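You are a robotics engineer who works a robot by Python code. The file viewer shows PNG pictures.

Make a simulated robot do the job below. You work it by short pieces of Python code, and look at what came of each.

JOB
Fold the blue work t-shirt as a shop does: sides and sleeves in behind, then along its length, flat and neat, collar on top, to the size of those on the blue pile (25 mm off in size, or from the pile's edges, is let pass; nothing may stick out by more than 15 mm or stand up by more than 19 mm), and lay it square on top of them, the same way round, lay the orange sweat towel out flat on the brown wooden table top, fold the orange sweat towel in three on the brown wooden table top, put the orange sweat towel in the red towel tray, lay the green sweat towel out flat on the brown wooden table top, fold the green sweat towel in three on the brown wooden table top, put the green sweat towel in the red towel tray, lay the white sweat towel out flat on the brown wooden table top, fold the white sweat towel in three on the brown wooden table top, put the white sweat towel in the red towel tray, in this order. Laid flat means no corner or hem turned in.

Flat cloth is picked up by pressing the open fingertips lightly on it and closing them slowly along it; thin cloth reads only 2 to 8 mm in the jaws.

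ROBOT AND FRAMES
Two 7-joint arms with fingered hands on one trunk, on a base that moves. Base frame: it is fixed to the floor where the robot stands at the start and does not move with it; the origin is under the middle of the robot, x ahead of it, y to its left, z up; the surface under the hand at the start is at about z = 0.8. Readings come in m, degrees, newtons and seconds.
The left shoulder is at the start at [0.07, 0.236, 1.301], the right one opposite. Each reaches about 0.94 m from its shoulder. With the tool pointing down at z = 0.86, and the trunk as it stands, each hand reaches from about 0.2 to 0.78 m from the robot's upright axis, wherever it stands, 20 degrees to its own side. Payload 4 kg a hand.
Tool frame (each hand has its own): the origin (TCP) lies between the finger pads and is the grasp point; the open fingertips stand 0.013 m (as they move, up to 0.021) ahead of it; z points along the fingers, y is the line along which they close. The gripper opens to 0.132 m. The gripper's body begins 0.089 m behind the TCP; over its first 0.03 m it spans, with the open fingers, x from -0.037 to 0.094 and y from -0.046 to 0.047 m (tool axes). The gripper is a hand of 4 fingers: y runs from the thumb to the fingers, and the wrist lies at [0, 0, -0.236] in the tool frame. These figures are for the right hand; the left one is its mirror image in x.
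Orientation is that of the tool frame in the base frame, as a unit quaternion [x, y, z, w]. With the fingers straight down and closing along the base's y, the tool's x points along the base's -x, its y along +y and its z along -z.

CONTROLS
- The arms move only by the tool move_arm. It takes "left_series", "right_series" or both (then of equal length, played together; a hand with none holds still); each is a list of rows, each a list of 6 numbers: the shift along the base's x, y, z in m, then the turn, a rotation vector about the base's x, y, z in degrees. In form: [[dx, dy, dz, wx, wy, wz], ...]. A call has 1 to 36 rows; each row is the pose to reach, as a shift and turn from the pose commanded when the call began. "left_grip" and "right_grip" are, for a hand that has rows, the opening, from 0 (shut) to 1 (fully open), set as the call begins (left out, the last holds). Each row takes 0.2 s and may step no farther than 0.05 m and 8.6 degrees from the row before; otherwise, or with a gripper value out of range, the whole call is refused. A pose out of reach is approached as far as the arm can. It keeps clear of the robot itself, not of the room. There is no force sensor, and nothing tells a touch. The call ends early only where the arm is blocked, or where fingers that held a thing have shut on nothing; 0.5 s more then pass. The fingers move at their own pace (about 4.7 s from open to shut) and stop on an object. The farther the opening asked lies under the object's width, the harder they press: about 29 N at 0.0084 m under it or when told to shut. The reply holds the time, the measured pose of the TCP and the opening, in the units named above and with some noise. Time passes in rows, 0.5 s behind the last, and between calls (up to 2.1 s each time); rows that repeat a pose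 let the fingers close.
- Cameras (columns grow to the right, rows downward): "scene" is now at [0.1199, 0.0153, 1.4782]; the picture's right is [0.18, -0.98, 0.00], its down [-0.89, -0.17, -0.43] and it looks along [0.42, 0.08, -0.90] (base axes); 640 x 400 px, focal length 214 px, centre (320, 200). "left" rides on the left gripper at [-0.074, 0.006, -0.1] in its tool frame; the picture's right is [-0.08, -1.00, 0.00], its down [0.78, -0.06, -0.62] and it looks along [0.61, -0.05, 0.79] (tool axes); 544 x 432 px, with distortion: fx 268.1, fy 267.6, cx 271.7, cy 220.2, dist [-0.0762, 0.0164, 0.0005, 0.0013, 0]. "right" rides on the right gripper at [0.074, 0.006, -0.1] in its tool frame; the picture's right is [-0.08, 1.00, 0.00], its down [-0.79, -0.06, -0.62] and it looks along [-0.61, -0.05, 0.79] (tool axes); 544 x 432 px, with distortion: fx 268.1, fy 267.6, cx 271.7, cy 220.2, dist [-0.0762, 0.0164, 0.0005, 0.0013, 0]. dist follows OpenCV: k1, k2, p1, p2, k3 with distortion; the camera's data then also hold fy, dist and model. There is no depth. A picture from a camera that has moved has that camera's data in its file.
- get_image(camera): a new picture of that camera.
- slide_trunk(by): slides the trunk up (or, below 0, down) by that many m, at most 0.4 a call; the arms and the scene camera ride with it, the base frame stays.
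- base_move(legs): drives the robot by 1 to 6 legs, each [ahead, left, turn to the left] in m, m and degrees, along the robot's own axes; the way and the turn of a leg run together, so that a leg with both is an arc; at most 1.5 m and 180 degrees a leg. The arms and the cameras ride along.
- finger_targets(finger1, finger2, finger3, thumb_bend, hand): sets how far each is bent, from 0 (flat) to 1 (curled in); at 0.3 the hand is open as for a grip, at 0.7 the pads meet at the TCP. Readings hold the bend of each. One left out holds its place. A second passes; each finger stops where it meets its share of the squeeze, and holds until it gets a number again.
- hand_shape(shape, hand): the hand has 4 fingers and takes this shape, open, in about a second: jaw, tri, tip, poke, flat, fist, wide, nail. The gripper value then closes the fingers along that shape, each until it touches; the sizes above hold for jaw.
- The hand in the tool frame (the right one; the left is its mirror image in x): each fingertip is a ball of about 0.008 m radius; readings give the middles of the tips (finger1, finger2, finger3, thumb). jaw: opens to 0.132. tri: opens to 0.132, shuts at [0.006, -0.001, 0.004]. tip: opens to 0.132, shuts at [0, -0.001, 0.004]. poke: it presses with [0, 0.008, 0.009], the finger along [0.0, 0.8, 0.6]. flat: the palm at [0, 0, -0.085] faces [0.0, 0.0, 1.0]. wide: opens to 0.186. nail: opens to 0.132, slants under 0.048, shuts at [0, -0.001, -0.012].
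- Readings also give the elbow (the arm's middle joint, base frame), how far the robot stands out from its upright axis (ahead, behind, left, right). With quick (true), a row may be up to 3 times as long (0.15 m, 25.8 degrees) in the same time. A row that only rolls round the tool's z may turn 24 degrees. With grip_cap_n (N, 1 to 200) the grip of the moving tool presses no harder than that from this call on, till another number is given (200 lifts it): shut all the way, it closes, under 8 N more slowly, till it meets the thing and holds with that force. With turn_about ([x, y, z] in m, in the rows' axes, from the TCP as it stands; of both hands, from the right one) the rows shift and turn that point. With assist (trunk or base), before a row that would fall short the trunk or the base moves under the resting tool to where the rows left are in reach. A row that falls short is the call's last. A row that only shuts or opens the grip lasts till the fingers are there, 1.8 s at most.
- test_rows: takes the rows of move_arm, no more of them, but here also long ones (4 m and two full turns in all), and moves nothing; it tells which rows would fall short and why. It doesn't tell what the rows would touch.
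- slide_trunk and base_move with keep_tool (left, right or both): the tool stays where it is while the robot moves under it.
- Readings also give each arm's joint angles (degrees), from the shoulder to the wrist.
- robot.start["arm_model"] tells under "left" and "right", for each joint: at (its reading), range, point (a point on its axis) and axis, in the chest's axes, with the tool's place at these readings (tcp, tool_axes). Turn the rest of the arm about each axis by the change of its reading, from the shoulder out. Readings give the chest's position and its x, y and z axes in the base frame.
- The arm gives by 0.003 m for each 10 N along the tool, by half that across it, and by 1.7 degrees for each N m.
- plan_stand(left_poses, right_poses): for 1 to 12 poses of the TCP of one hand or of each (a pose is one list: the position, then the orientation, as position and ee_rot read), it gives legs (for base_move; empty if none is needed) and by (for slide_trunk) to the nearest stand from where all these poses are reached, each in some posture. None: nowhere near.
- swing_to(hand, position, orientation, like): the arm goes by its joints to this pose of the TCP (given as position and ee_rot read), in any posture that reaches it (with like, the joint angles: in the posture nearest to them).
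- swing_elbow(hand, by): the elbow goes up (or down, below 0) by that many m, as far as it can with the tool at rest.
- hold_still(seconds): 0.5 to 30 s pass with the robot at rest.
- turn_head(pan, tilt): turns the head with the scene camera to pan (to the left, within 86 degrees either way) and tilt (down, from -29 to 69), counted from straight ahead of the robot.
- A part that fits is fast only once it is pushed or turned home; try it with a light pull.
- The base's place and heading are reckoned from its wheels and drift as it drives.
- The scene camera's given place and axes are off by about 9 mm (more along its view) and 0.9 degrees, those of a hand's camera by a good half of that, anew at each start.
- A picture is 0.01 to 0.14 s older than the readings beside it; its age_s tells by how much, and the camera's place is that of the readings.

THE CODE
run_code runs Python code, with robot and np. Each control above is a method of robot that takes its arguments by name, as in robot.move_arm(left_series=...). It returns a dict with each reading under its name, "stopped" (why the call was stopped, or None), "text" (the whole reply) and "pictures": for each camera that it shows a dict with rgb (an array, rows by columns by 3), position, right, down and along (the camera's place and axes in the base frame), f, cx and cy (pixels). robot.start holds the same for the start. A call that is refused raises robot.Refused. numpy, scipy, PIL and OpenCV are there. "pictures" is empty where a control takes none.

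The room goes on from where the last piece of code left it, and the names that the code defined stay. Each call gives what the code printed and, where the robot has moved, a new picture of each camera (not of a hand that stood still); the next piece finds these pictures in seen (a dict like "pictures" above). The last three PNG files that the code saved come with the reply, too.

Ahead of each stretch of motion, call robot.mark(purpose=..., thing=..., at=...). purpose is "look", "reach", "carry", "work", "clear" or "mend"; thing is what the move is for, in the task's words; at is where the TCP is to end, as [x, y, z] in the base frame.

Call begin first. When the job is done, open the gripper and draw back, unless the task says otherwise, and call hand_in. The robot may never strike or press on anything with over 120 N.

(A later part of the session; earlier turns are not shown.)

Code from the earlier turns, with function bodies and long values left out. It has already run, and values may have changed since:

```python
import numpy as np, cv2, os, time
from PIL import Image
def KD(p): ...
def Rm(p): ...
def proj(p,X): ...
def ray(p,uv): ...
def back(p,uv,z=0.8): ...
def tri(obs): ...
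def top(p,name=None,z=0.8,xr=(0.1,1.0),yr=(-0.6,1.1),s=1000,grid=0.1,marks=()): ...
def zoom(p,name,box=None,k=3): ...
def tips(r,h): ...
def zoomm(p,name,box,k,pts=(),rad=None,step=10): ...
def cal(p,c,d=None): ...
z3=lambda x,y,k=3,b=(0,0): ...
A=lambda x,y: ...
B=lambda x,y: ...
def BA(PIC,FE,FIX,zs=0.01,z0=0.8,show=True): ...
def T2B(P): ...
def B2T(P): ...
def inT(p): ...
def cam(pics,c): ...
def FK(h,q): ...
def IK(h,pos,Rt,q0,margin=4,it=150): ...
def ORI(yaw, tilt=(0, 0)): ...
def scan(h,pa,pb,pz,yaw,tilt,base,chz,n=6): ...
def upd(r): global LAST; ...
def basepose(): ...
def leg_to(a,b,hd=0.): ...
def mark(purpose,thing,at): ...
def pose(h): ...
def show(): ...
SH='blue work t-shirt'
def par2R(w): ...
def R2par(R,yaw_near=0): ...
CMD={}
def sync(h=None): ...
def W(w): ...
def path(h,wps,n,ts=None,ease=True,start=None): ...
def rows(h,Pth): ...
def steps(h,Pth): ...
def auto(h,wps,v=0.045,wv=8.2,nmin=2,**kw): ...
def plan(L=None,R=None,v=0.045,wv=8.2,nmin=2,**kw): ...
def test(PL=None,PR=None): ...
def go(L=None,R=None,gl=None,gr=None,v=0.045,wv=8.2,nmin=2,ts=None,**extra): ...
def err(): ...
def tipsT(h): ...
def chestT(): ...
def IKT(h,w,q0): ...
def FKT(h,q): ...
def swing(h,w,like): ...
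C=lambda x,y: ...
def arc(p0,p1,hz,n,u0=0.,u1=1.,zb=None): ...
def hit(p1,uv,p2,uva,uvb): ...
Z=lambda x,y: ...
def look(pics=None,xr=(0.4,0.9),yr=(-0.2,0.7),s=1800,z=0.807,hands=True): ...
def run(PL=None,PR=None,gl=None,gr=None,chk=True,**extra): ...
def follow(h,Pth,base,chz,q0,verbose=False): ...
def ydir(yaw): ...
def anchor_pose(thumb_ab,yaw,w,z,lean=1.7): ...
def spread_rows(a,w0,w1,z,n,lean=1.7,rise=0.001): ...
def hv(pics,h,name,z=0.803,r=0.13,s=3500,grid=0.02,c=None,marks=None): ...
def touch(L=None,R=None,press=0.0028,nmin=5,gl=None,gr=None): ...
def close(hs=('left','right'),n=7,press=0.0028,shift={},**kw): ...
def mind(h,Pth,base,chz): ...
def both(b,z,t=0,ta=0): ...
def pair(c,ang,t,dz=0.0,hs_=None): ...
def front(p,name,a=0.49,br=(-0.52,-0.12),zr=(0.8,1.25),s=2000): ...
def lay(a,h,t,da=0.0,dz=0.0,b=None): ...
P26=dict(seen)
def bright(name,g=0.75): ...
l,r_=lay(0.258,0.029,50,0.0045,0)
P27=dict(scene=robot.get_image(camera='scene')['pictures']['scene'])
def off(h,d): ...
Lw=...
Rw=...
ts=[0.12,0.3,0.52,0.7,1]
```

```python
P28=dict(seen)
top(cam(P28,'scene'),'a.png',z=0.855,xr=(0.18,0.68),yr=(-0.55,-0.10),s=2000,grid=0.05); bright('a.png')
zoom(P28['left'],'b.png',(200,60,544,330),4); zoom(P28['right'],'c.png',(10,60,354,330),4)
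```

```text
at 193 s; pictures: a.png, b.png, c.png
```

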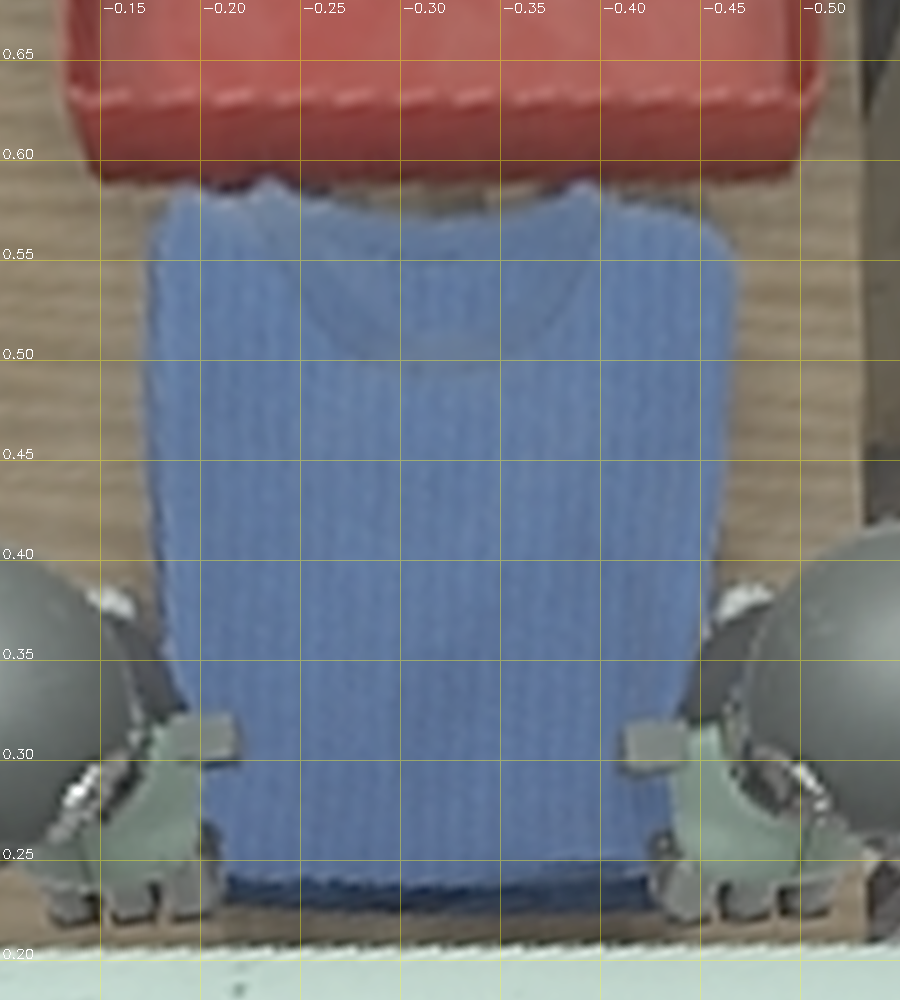

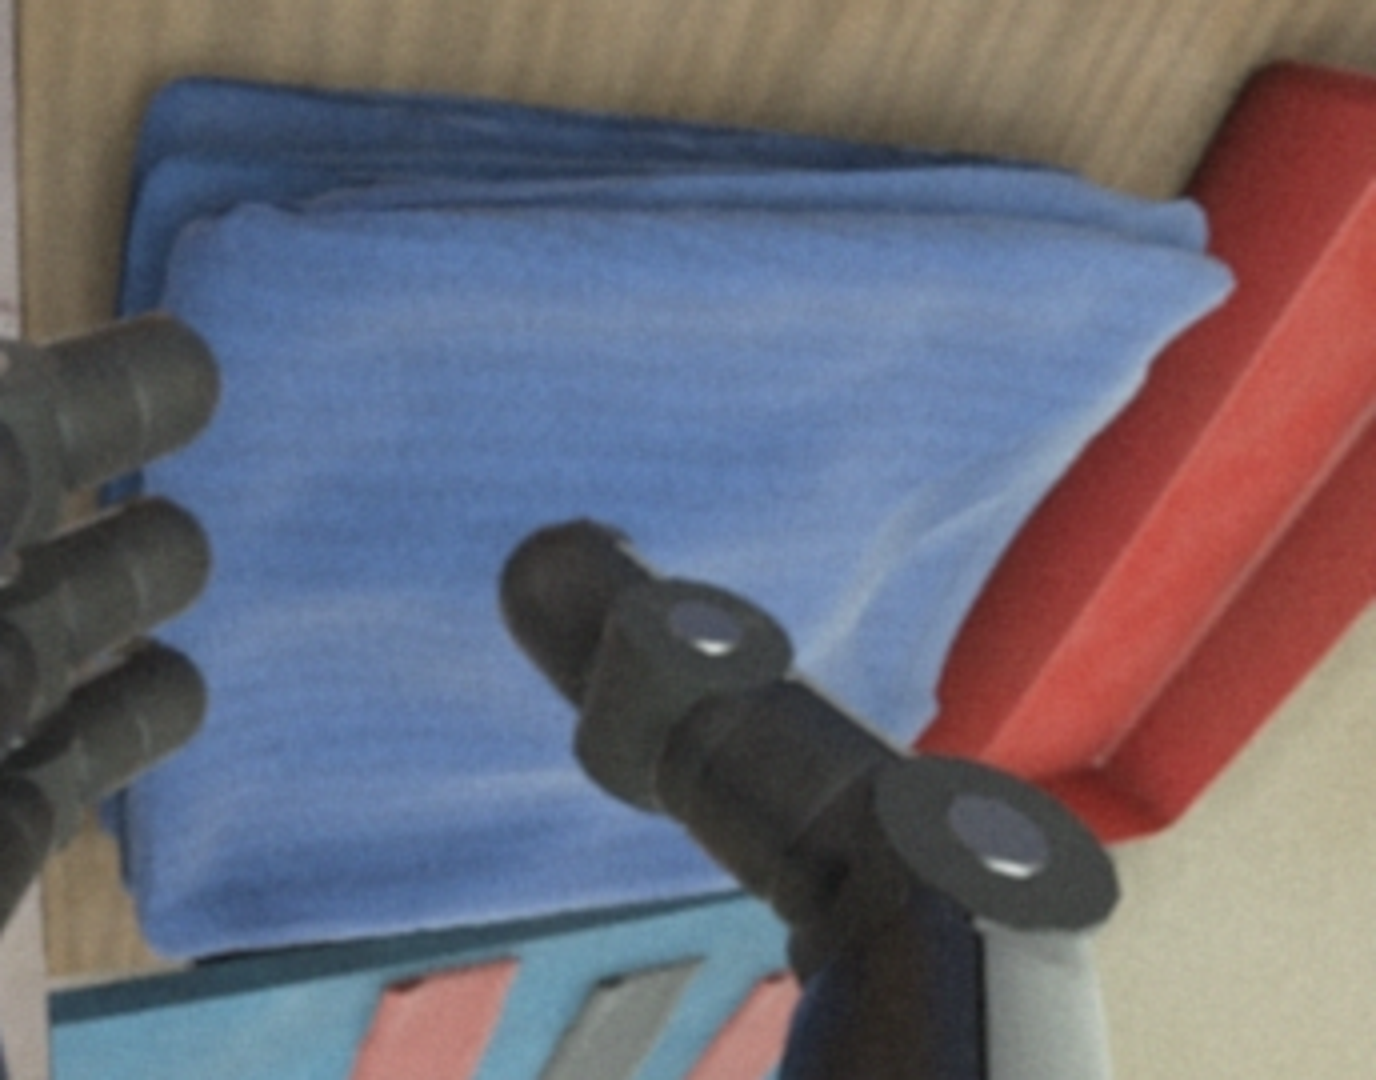

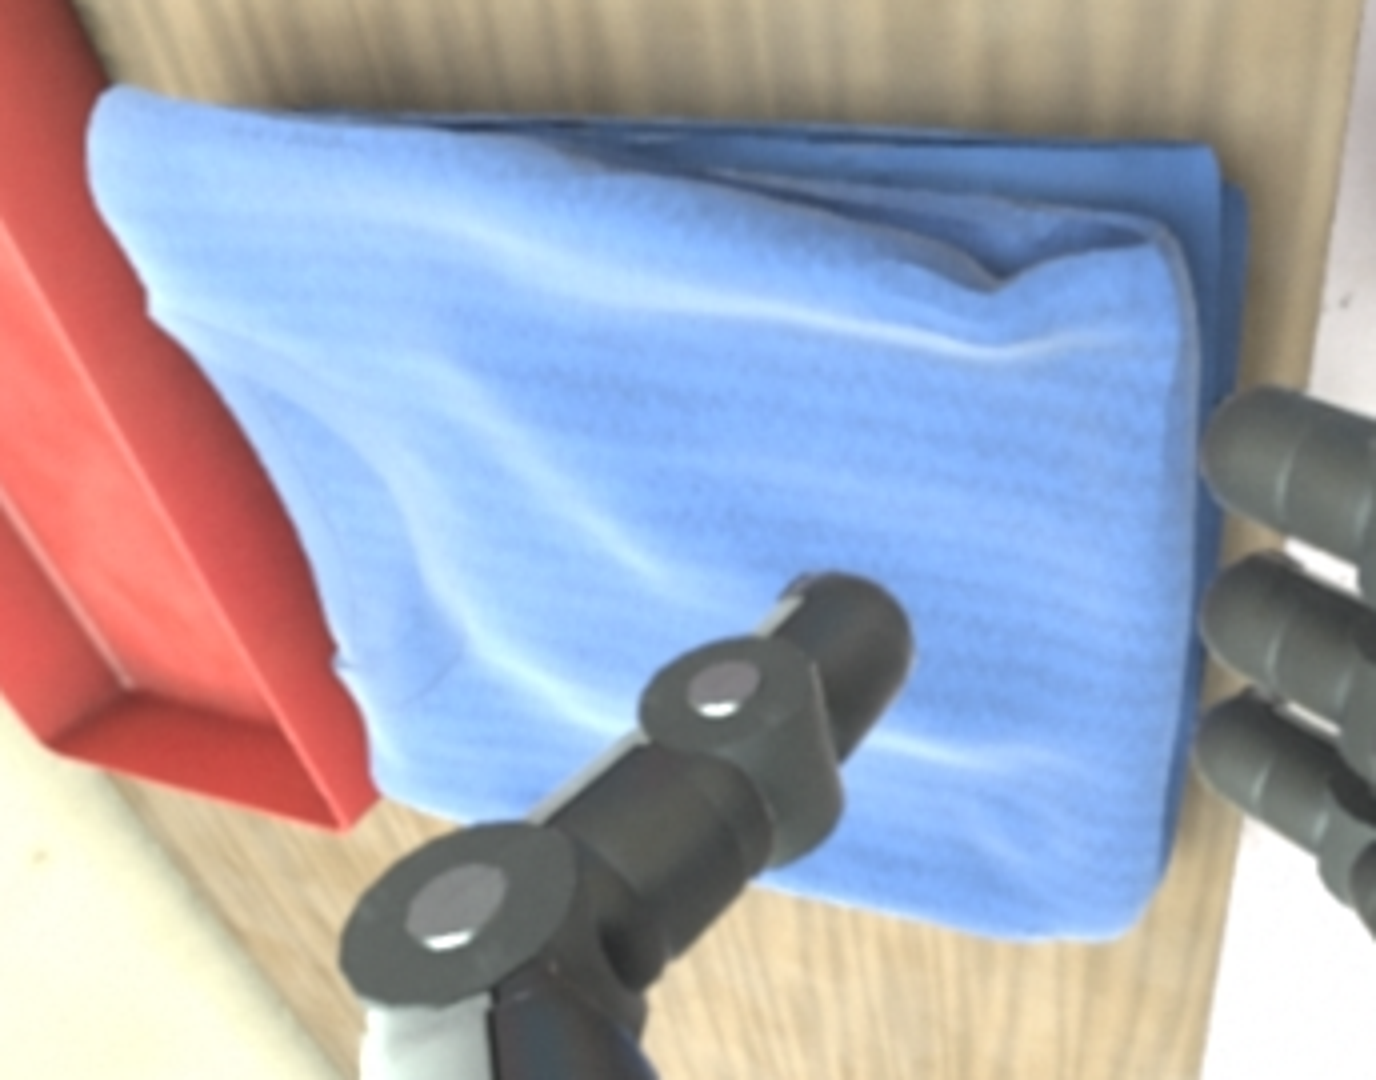

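```python
s28,l28,r28=cam(P28,'scene'),cam(P28,'left'),cam(P28,'right')
sp=lambda a,b,z=0.855,s=s28:proj(s,[a,b,z])[0]
ZL=lambda x,y:z3(x,y,4,(200,60)); ZR=lambda x,y:z3(x,y,4,(10,60))
def T(name,obs):
    X,r=tri(obs); print(name,np.round(X,4),[x.tolist() for x in r])
T('Lsh s+l',[(s28,sp(0.588,-0.19)),(l28,ZL(1236,280))]); T('Lsh s+r',[(s28,sp(0.588,-0.19)),(r28,ZR(378,792))]); T('Lsh l+r',[(l28,ZL(1236,280)),(r28,ZR(378,792))])
T('Rsh',[(s28,sp(0.56,-0.463)),(r28,ZR(95,110))])
T('Rcol s+r',[(s28,sp(0.59,-0.392)),(r28,ZR(150,312))]); T('Rcol l+r',[(l28,ZL(937,697)),(r28,ZR(150,312))])
T('Lcol s+r',[(s28,sp(0.592,-0.236)),(r28,ZR(335,660))]); T('Lcol l+r',[(l28,ZL(1143,375)),(r28,ZR(335,660))])
T('pile NR top l+r',[(l28,ZL(124,884)),(r28,ZR(1216,148))])
T('fold corner R',[(l28,ZL(165,955)),(r28,ZR(1160,240))]); T('fold corner L',[(l28,ZL(190,225)),(r28,ZR(1130,928))])
print(l28['position'],r28['position'])
top(l28,'b.png',z=0.855,xr=(0.18,0.68),yr=(-0.55,-0.10),s=2000,grid=0.05); top(r28,'c.png',z=0.855,xr=(0.18,0.68),yr=(-0.55,-0.10),s=2000,grid=0.05)
```

```text
Lsh s+l [ 0.5968 -0.1904  0.8403] [[0.5, 0.5], [2.6, -1.3]]
Lsh s+r [ 0.5808 -0.1909  0.8632] [[-0.1, 0.2], [-0.6, -0.1]]
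Lsh l+r [ 0.5783 -0.1892  0.8567] [[5.3, 1.7], [3.5, -1.7]]
Rsh [ 0.5624 -0.4645  0.853 ] [[0.3, -0.1], [1.2, 0.8]]
Rcol s+r [ 0.6039 -0.3951  0.8385] [[0.3, -0.2], [1.4, 0.7]]
Rcol l+r [ 0.6069 -0.3945  0.8294] [[4.0, 2.1], [5.8, -1.4]]
Lcol s+r [ 0.61   -0.2342  0.8322] [[0.1, -0.1], [0.5, 0.1]]
Lcol l+r [ 0.607  -0.235   0.8281] [[4.0, 1.5], [3.3, -1.4]]
pile NR top l+r [ 0.2406 -0.4579  0.8187] [[2.4, -0.1], [4.0, 0.0]]
fold corner R [ 0.2472 -0.4479  0.8606] [[1.4, -0.0], [2.4, -0.0]]
fold corner L [ 0.2442 -0.1956  0.8448] [[5.3, 0.4], [3.3, 0.1]]
[ 0.18839584 -0.12049797  1.08490624] [ 0.20873998 -0.51842505  1.08837292]
at 193 s; pictures: b.png, c.png
```

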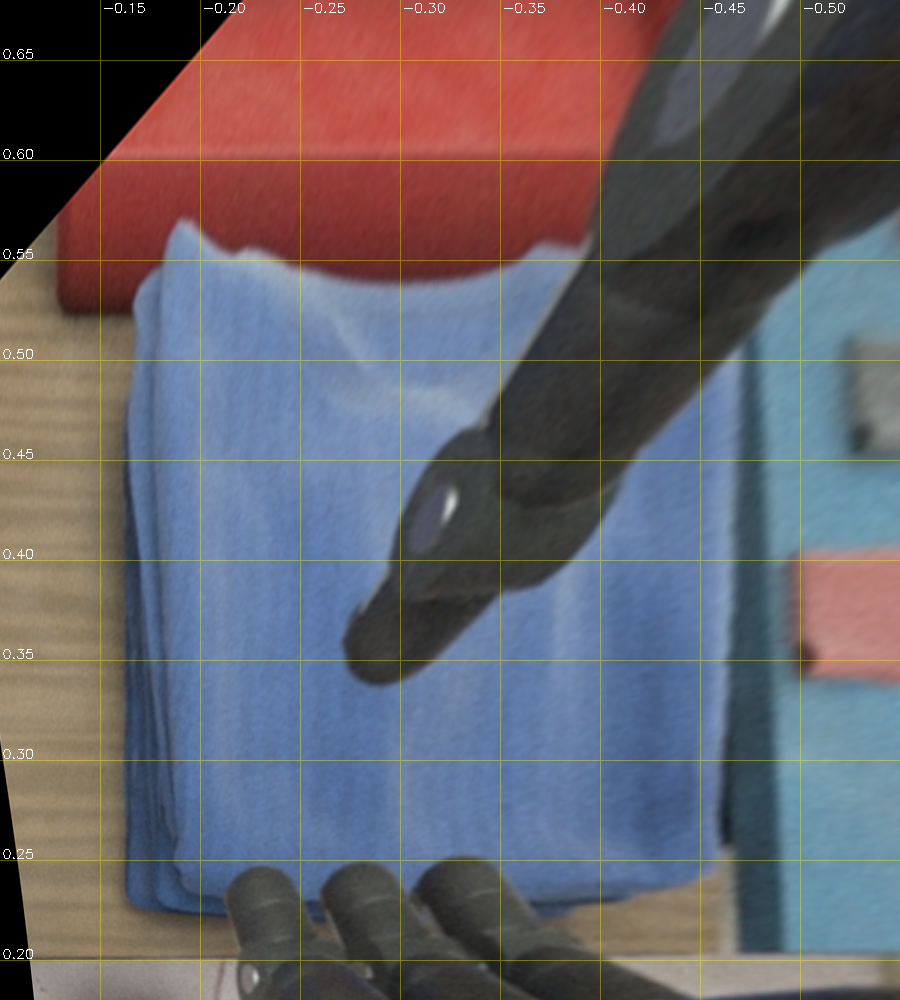

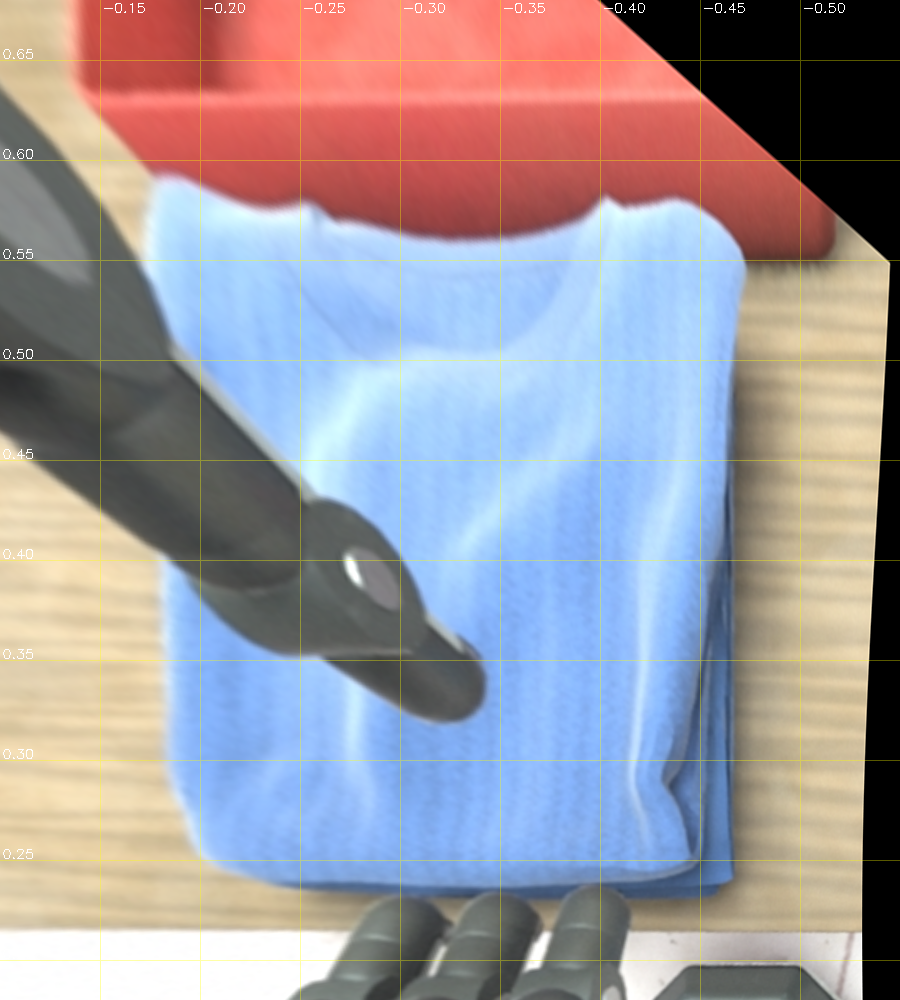

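```python
show()
```

```text
left [ 0.2332 -0.193   0.9869] y [-0.96 -0.05 -0.26] z [ 0.26  0.   -0.97] w 0.0364 jaw [-19.4, 13.7, -22.1, 133.2, -17.2, -96.7, -134.4] elb [-0.13 -0.02  1.13]
right [ 0.2377 -0.4381  0.9915] y [-0.96 -0.05 -0.26] z [ 0.26  0.   -0.97] w 0.0357 jaw [-17.1, 11.5, -23.4, 132.1, -21.8, -98.8, -135.7] elb [-0.12 -0.62  1.12]
base [-0.1106 -0.328   0.2572] chest 1.4559 t 192.9
at 193 s; pictures: none, as the robot has not moved
```

```python
def snap():
    d={}
    for c in('scene','left','right'):
        d.update(robot.get_image(camera=c)['pictures'])
    return d
P29=snap()
top(cam(P29,'scene'),'a.png',z=0.845,xr=(0.15,0.68),yr=(-0.58,-0.06),s=1800,grid=0.05)
zoom(P29['left'],'b.png',None,2); zoom(P29['right'],'c.png',None,2)
```

```text
at 193 s; pictures: a.png, b.png, c.png
```

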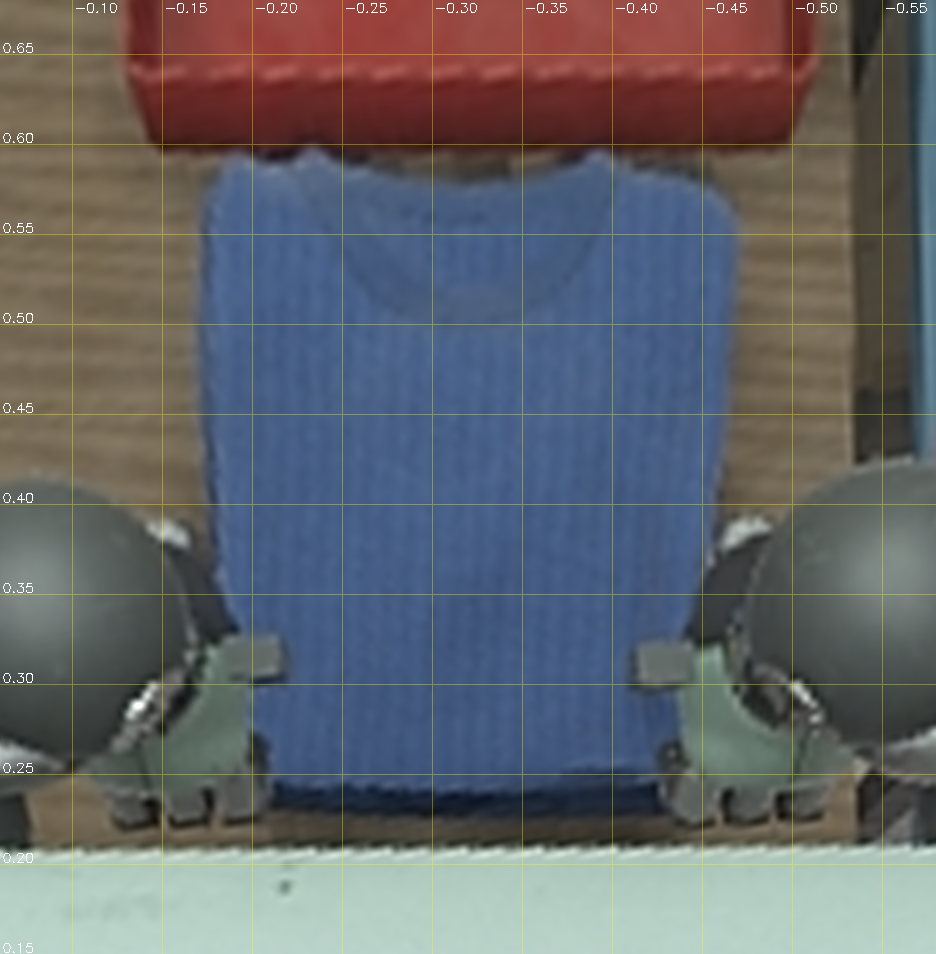

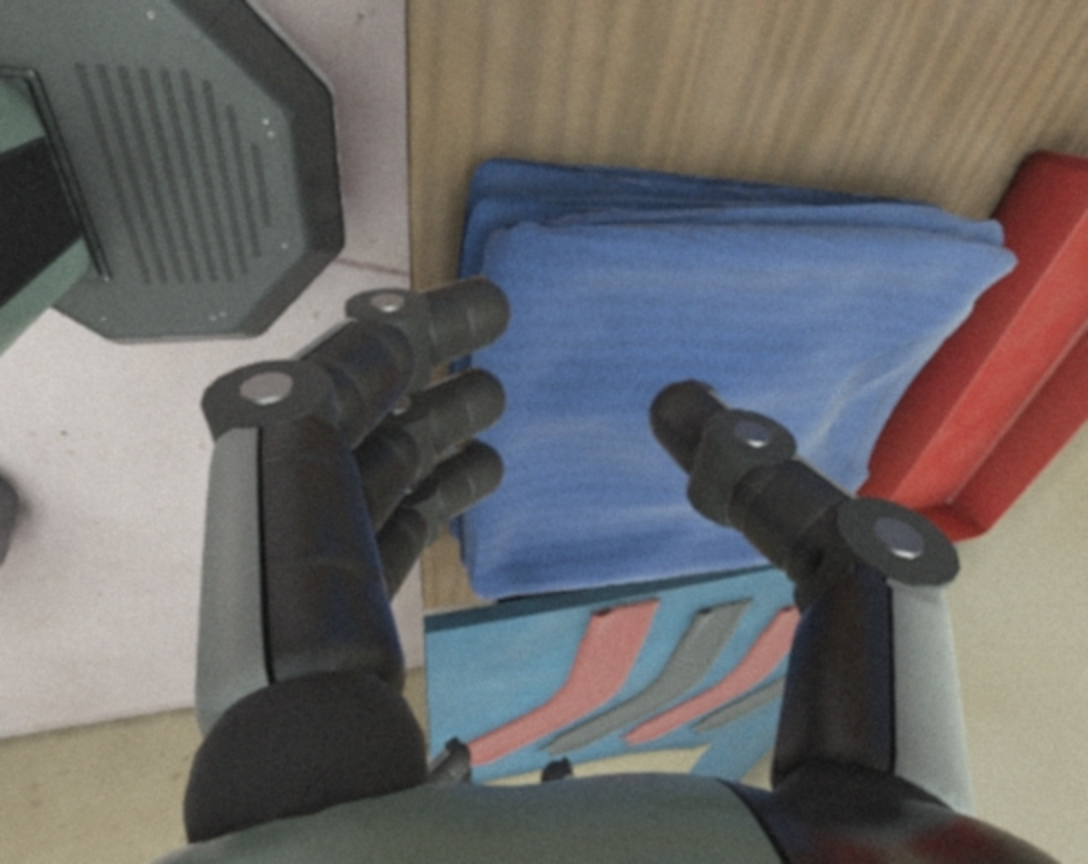

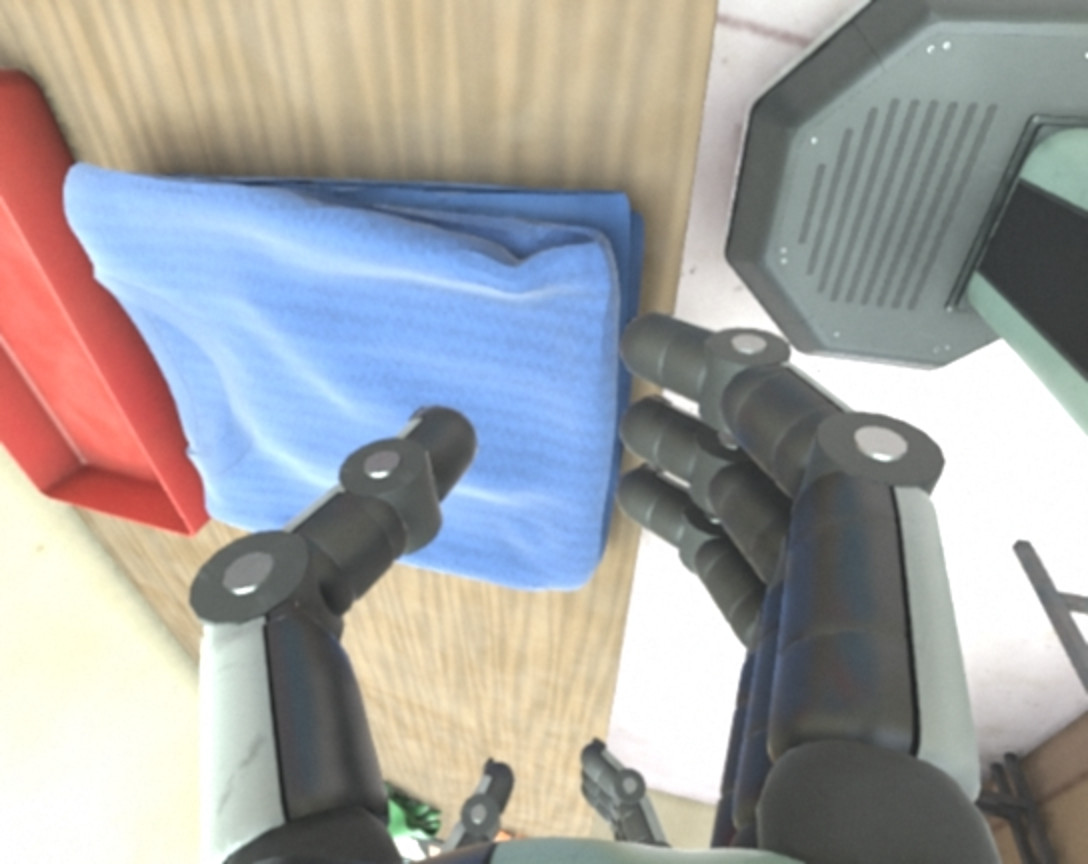

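```python
pl=cam(P29,'left'); pr=cam(P29,'right'); ps=cam(P29,'scene')
def atb(p,uv,b):
    d=ray(p,[uv])[0]; t=(b-p['position'][1])/d[1]; return p['position']+t*d
print(pl['position'],pr['position'],ps['position'])
for uv in [(243,298),(260,298),(280,296),(300,293),(330,290),(360,287),(385,285)]:
    print('L sil',uv,[np.round(atb(pl,uv,b),3).tolist() for b in(-0.42,-0.435,-0.45)])
for uv in [(290,293),(275,294),(250,293),(225,288),(200,281),(130,266),(110,261)]:
    print('R sil',uv,[np.round(atb(pr,uv,b),3).tolist() for b in(-0.18,-0.195,-0.21)])
zoom(P29['right'],'a.png',(20,60,340,200),4)
zoom(P29['left'],'b.png',(220,60,540,200),4)
zoom(P29['left'],'c.png',(210,220,450,320),5)
```

```text
[ 0.18839584 -0.12049797  1.08490624] [ 0.20873998 -0.51842505  1.08837292] [-0.0019596  -0.31190778  1.64113551]
L sil (243, 298) [[0.243, -0.42, 0.879], [0.246, -0.435, 0.869], [0.249, -0.45, 0.859]]
L sil (260, 298) [[0.265, -0.42, 0.883], [0.269, -0.435, 0.873], [0.273, -0.45, 0.863]]
L sil (280, 296) [[0.293, -0.42, 0.885], [0.298, -0.435, 0.875], [0.303, -0.45, 0.864]]
L sil (300, 293) [[0.322, -0.42, 0.885], [0.329, -0.435, 0.875], [0.335, -0.45, 0.864]]
L sil (330, 290) [[0.367, -0.42, 0.887], [0.376, -0.435, 0.877], [0.385, -0.45, 0.867]]
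L sil (360, 287) [[0.415, -0.42, 0.89], [0.427, -0.435, 0.881], [0.438, -0.45, 0.871]]
L sil (385, 285) [[0.458, -0.42, 0.894], [0.471, -0.435, 0.885], [0.485, -0.45, 0.875]]
R sil (290, 293) [[0.253, -0.18, 0.838], [0.251, -0.195, 0.849], [0.249, -0.21, 0.86]]
R sil (275, 294) [[0.275, -0.18, 0.845], [0.272, -0.195, 0.856], [0.269, -0.21, 0.867]]
R sil (250, 293) [[0.312, -0.18, 0.854], [0.308, -0.195, 0.864], [0.303, -0.21, 0.875]]
R sil (225, 288) [[0.353, -0.18, 0.856], [0.347, -0.195, 0.866], [0.34, -0.21, 0.876]]
R sil (200, 281) [[0.398, -0.18, 0.854], [0.389, -0.195, 0.864], [0.381, -0.21, 0.875]]
R sil (130, 266) [[0.531, -0.18, 0.859], [0.517, -0.195, 0.869], [0.503, -0.21, 0.879]]
R sil (110, 261) [[0.575, -0.18, 0.859], [0.559, -0.195, 0.87], [0.542, -0.21, 0.88]]
at 193 s; pictures: a.png, b.png, c.png
```

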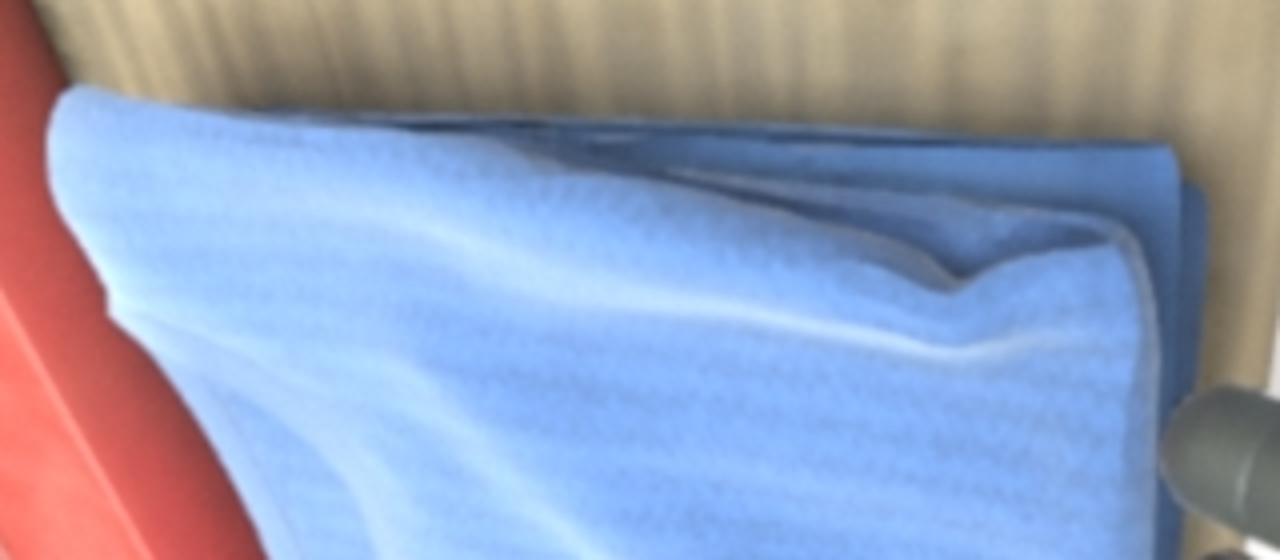

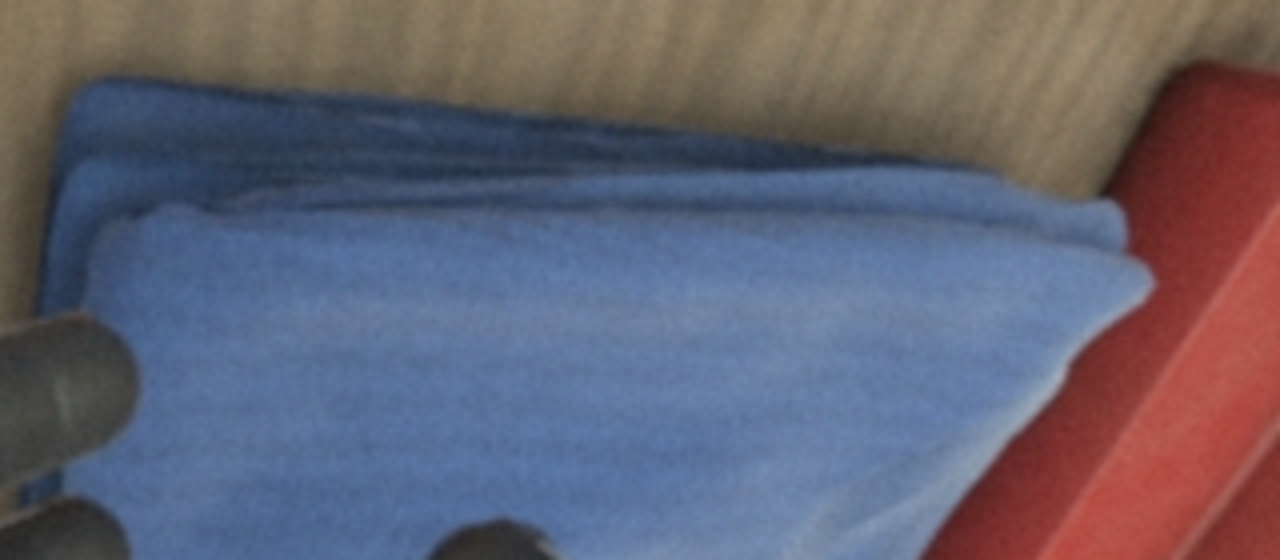

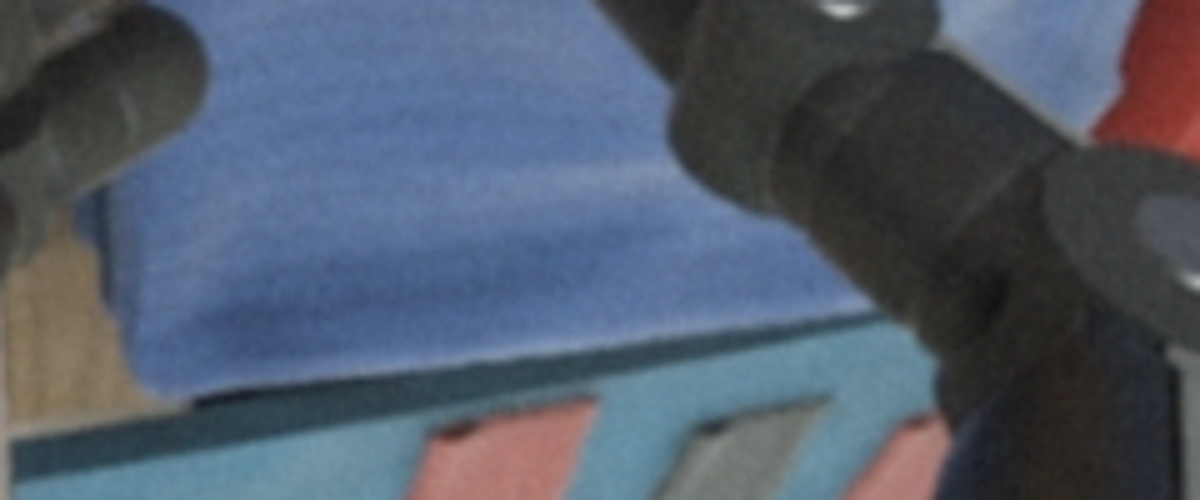

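```python
mark('work',SH,[0.29,-0.425,0.853])
wl=[0.335,-0.21,0.849,90,0,0]; wr=[0.29,-0.425,0.853,90,0,0]
go([W(wl)+W([0,0,0.04]),wl],[W(wr)+W([0,0,0.04]),wr],nmin=7,ts=[0.6,1])
err(); show()
```

```text
left meas-cmd mm [-0.8  0.6  6.1] deg [ 0.1 -0.1  0.1] w 0.0364 bend [0.6, 0.6, 0.6, 0.59]
right meas-cmd mm [-0.1  1.1  5.6] deg [-0.  -0.3  0.1] w 0.0364 bend [0.6, 0.59, 0.6, 0.59]
left [ 0.3342 -0.2094  0.8551] y [-1. -0. -0.] z [ 0.  0. -1.] w 0.0364 jaw [1.0, -0.9, -13.9, 90.8, -16.9, -92.0, -149.2] elb [-0.01 -0.1   1.11]
right [ 0.2899 -0.4239  0.8586] y [-1.   -0.   -0.01] z [ 0.01 -0.   -1.  ] w 0.0364 jaw [-4.9, 0.7, -17.4, 97.7, -19.2, -92.8, -143.5] elb [-0.04 -0.55  1.11]
base [-0.1107 -0.328   0.2572] chest 1.4564 t 194.8
at 195 s; pictures: scene, right, left
```

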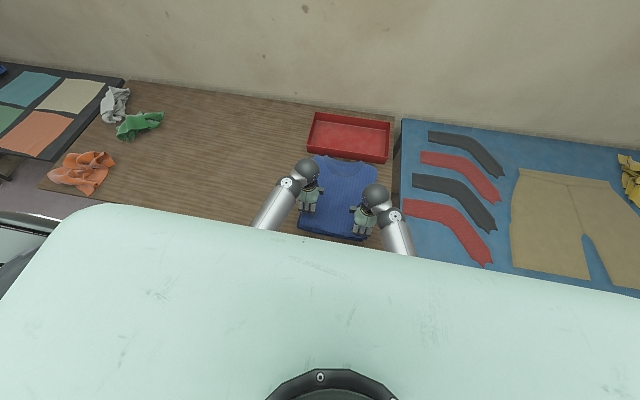

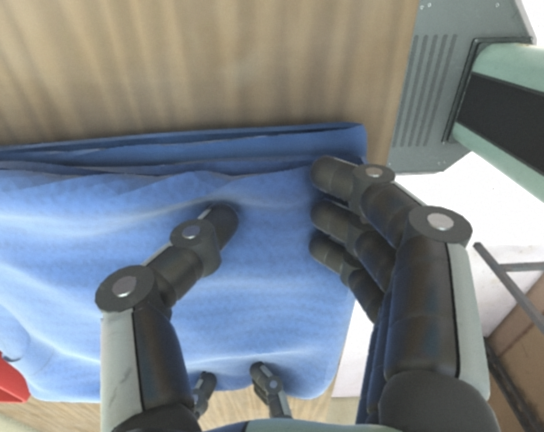

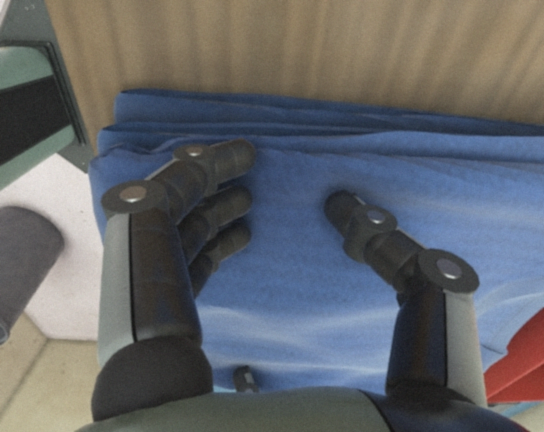

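```python
P30=seen
mark('work',SH,[0.39,-0.435,0.856])
wl=[0.435,-0.205,0.895,90,8,0]; wr=[0.39,-0.432,0.898,90,8,0]
go([off('left',[0.003,0,0.035]),wl],[off('right',[0.003,0,0.035]),wr],nmin=5,ts=[0.4,1])
show()
```

```text
left [ 0.4357 -0.2033  0.8946] y [-0.99 -0.   -0.14] z [ 0.14  0.   -0.99] w 0.0339 jaw [11.9, -0.3, -13.3, 84.8, -18.6, -88.5, -147.9] elb [ 0.06 -0.1   1.12]
right [ 0.3912 -0.4305  0.8979] y [-0.99 -0.   -0.14] z [ 0.14  0.   -0.99] w 0.0347 jaw [5.7, 0.4, -15.8, 93.0, -21.1, -90.7, -143.2] elb [ 0.02 -0.55  1.11]
base [-0.1106 -0.328   0.2572] chest 1.4558 t 198.7
at 199 s; pictures: scene, right, left
```

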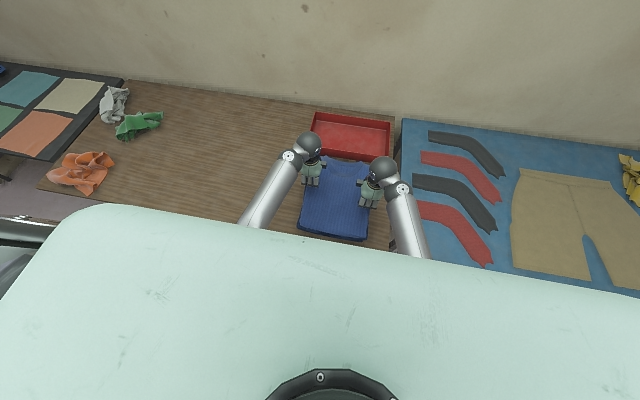

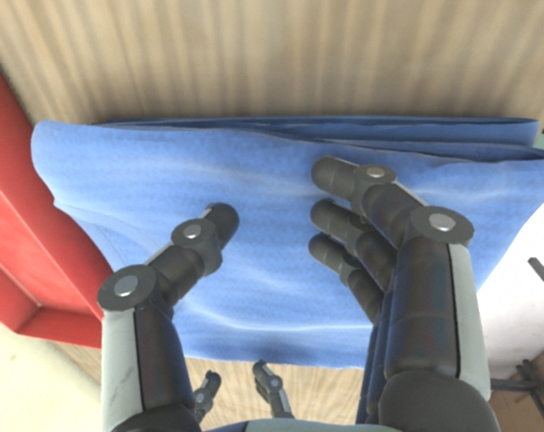

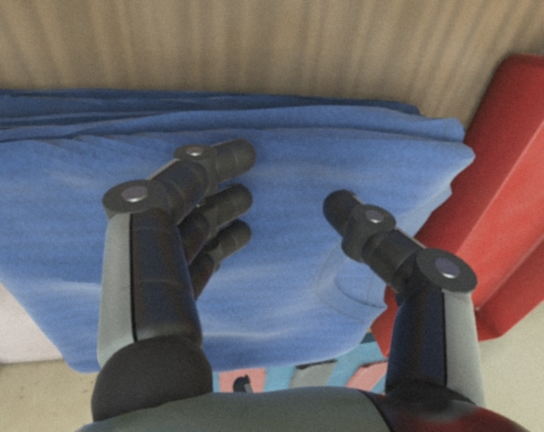

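```python
P31=seen
def side(p,name,b,ar=(0.2,0.65),zr=(0.80,0.92),s=3000):
    zs=zr[1]-np.arange(int((zr[1]-zr[0])*s))/s; As=ar[0]+np.arange(int((ar[1]-ar[0])*s))/s
    AA,ZZ=np.meshgrid(As,zs); uv=proj(p,np.c_[AA.ravel(),np.full(AA.size,b),ZZ.ravel()]).astype(np.float32)
    im=cv2.remap(np.ascontiguousarray(p['rgb']),uv[:,0].reshape(AA.shape),uv[:,1].reshape(AA.shape),cv2.INTER_CUBIC)
    ov=im.copy()
    for z in np.arange(zr[0],zr[1],0.01):
        r=int(round((zr[1]-z)*s)); cv2.line(ov,(0,r),(im.shape[1],r),(255,255,0),1); cv2.putText(im,'%.2f'%z,(2,r-2),0,0.45,(255,255,255),1)
    for a in np.arange(ar[0],ar[1],0.05):
        c=int(round((a-ar[0])*s)); cv2.line(ov,(c,0),(c,im.shape[0]),(255,255,0),1); cv2.putText(im,'%.2f'%a,(c+2,12),0,0.45,(255,255,255),1)
    im=cv2.addWeighted(ov,0.3,im,0.7,0)
    if name: Image.fromarray(im).save(name)
    return im
Image.fromarray(np.vstack([side(cam(P,'left'),None,-0.44) for P in(P29,P30,P31)])).save('a.png')
Image.fromarray(np.vstack([side(cam(P,'right'),None,-0.19) for P in(P29,P30,P31)])).save('b.png')
top(cam(P31,'scene'),'c.png',z=0.855,xr=(0.15,0.68),yr=(-0.58,-0.06),s=1800,grid=0.05)
```

```text
at 199 s; pictures: a.png, b.png, c.png
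```

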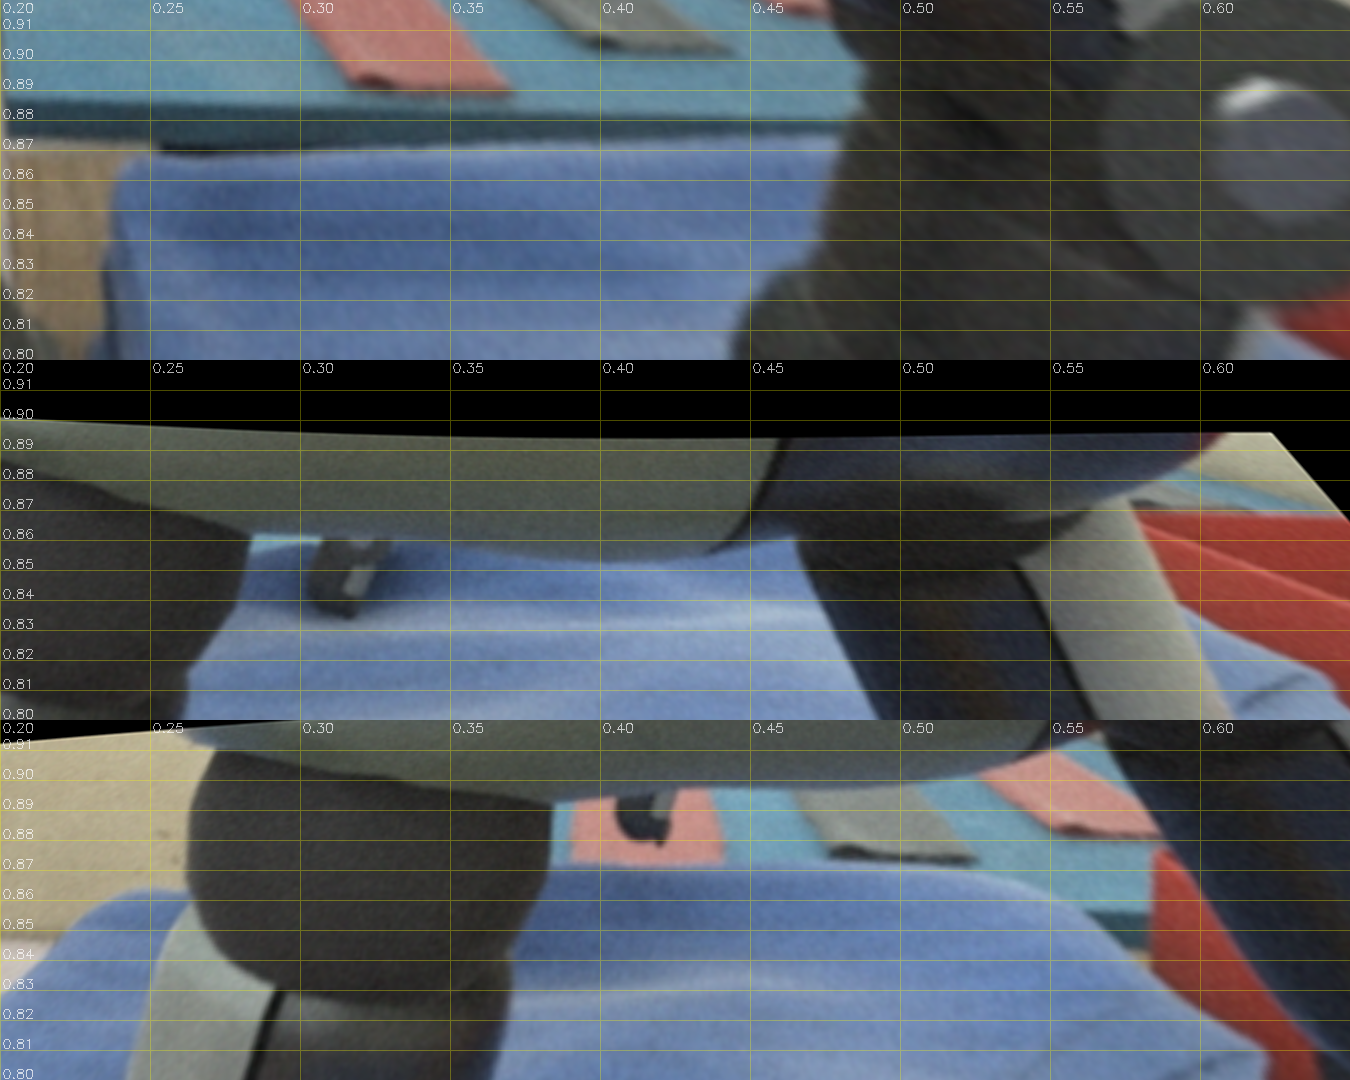

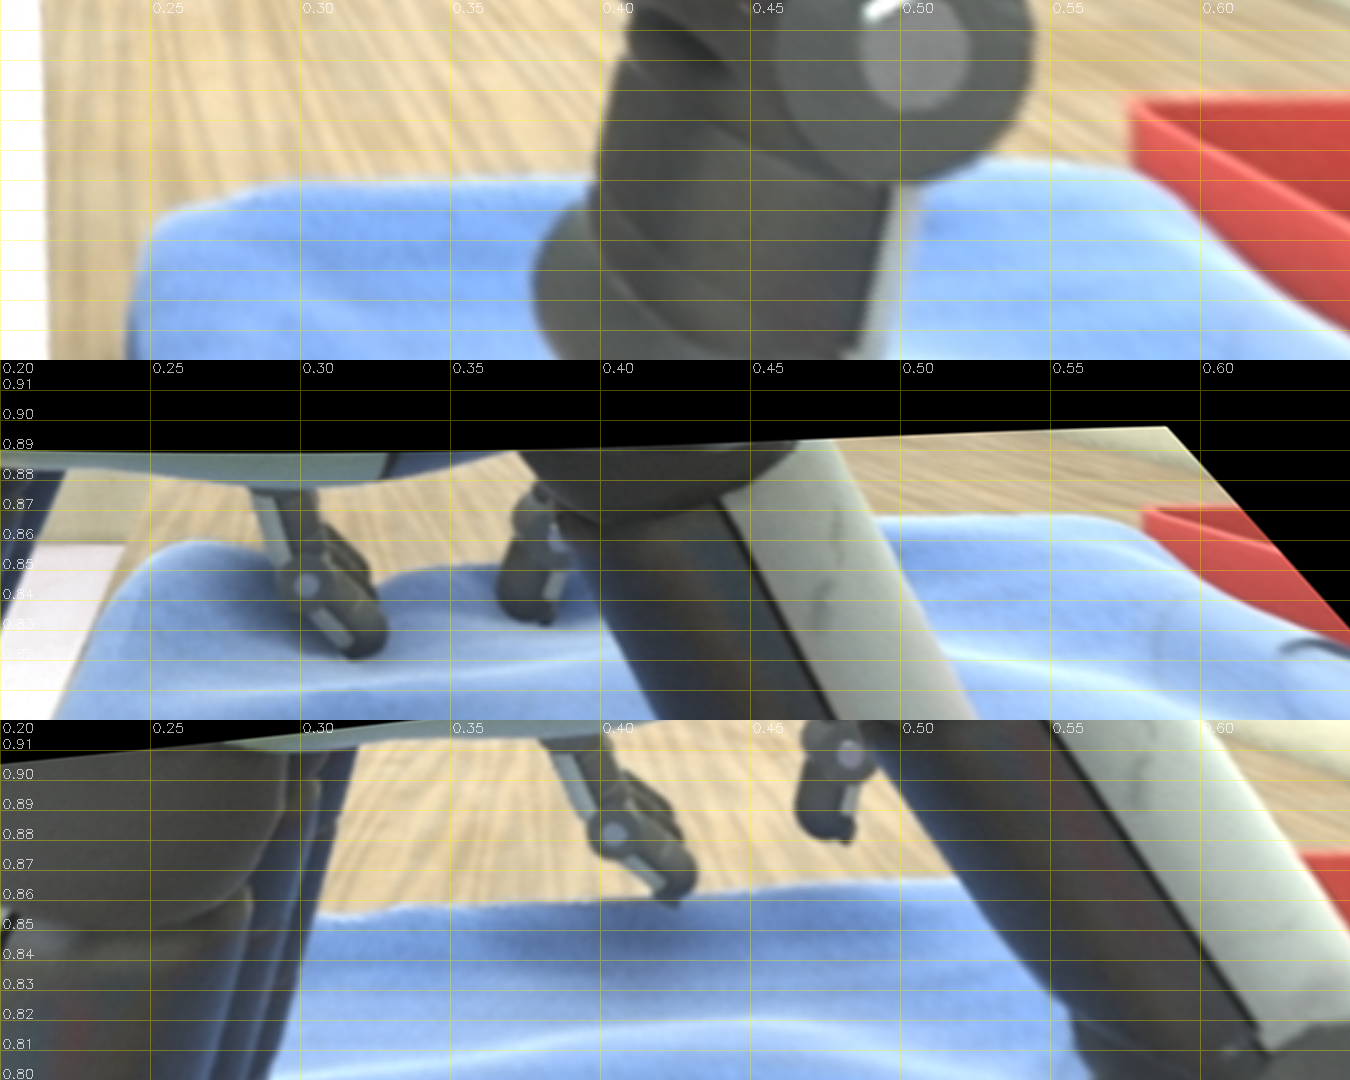

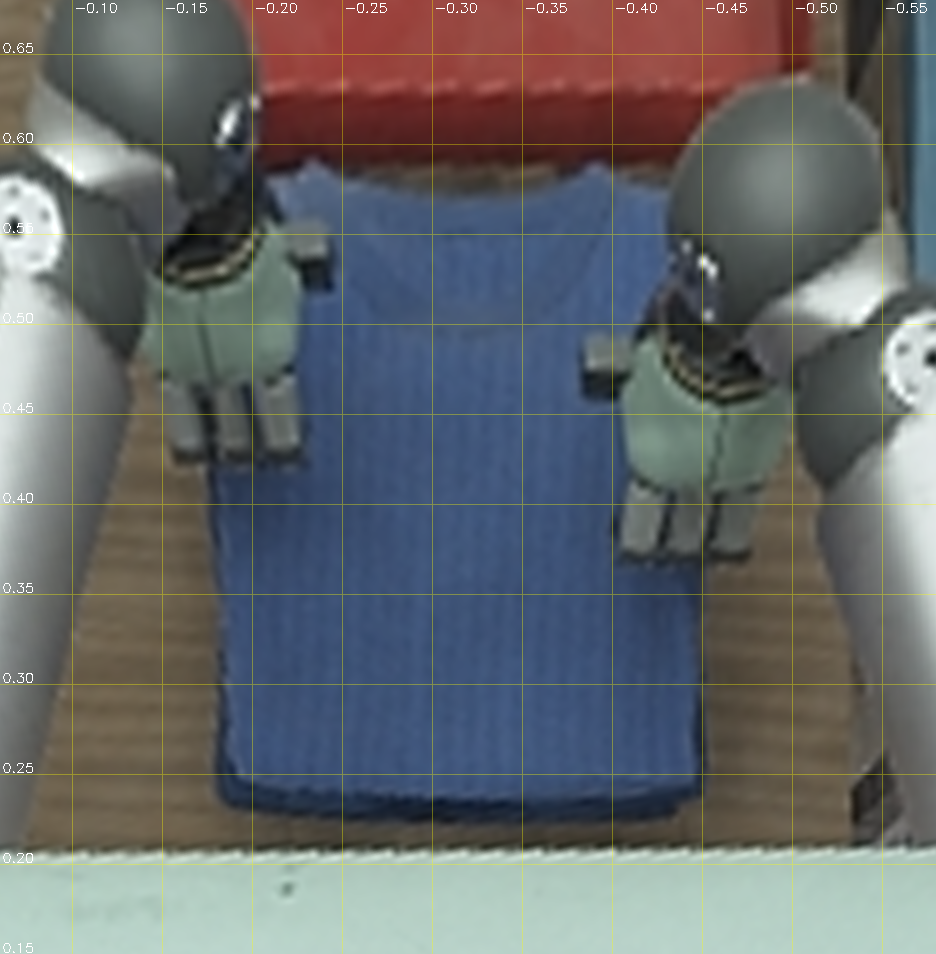

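```python
mark('work',SH,[0.49,-0.448,0.856])
upd(robot.slide_trunk(by=-0.12,keep_tool='both')); sync(); show()
def pat_rows(h,pts,up=0.032):
    P=[]; cur=CMD[h].copy()
    for w in pts:
        w=W(w); hi=w+W([0,0,up])
        if cur[2]<w[2]+0.02:
            P.append(cur+W([0,0,up*0.8])); P.append((cur+hi)/2+W([0,0,up*0.6]))
        P.append(hi); P.append(w+W([0,0,0.008])); P.append(w); P.append(w); cur=w
    return np.array(P)
PL=pat_rows('left',[[0.435,-0.194,0.852,90,0,0],[0.535,-0.194,0.852,90,0,0]])
PR=pat_rows('right',[[0.39,-0.44,0.8555,90,0,0],[0.488,-0.448,0.8555,90,0,0]])
print(steps('left',PL),steps('right',PR))
```

```text
left [ 0.4365 -0.2041  0.895 ] y [-0.99 -0.   -0.14] z [ 0.14 -0.   -0.99] w 0.0339 jaw [14.1, -5.7, -9.2, 99.4, -15.5, -107.0, -155.2] elb [ 0.07 -0.13  1.01]
right [ 0.3915 -0.4303  0.8984] y [-0.99 -0.   -0.14] z [ 0.14  0.   -0.99] w 0.0347 jaw [7.9, -6.1, -11.8, 107.5, -18.0, -109.5, -151.1] elb [ 0.04 -0.52  1.  ]
base [-0.1106 -0.328   0.2572] chest 1.3388 t 200.9
(np.float64(0.050913259569585596), np.float64(7.900413138988986)) (np.float64(0.050091516247763944), np.float64(7.916257644709234))
at 201 s; pictures: scene
```

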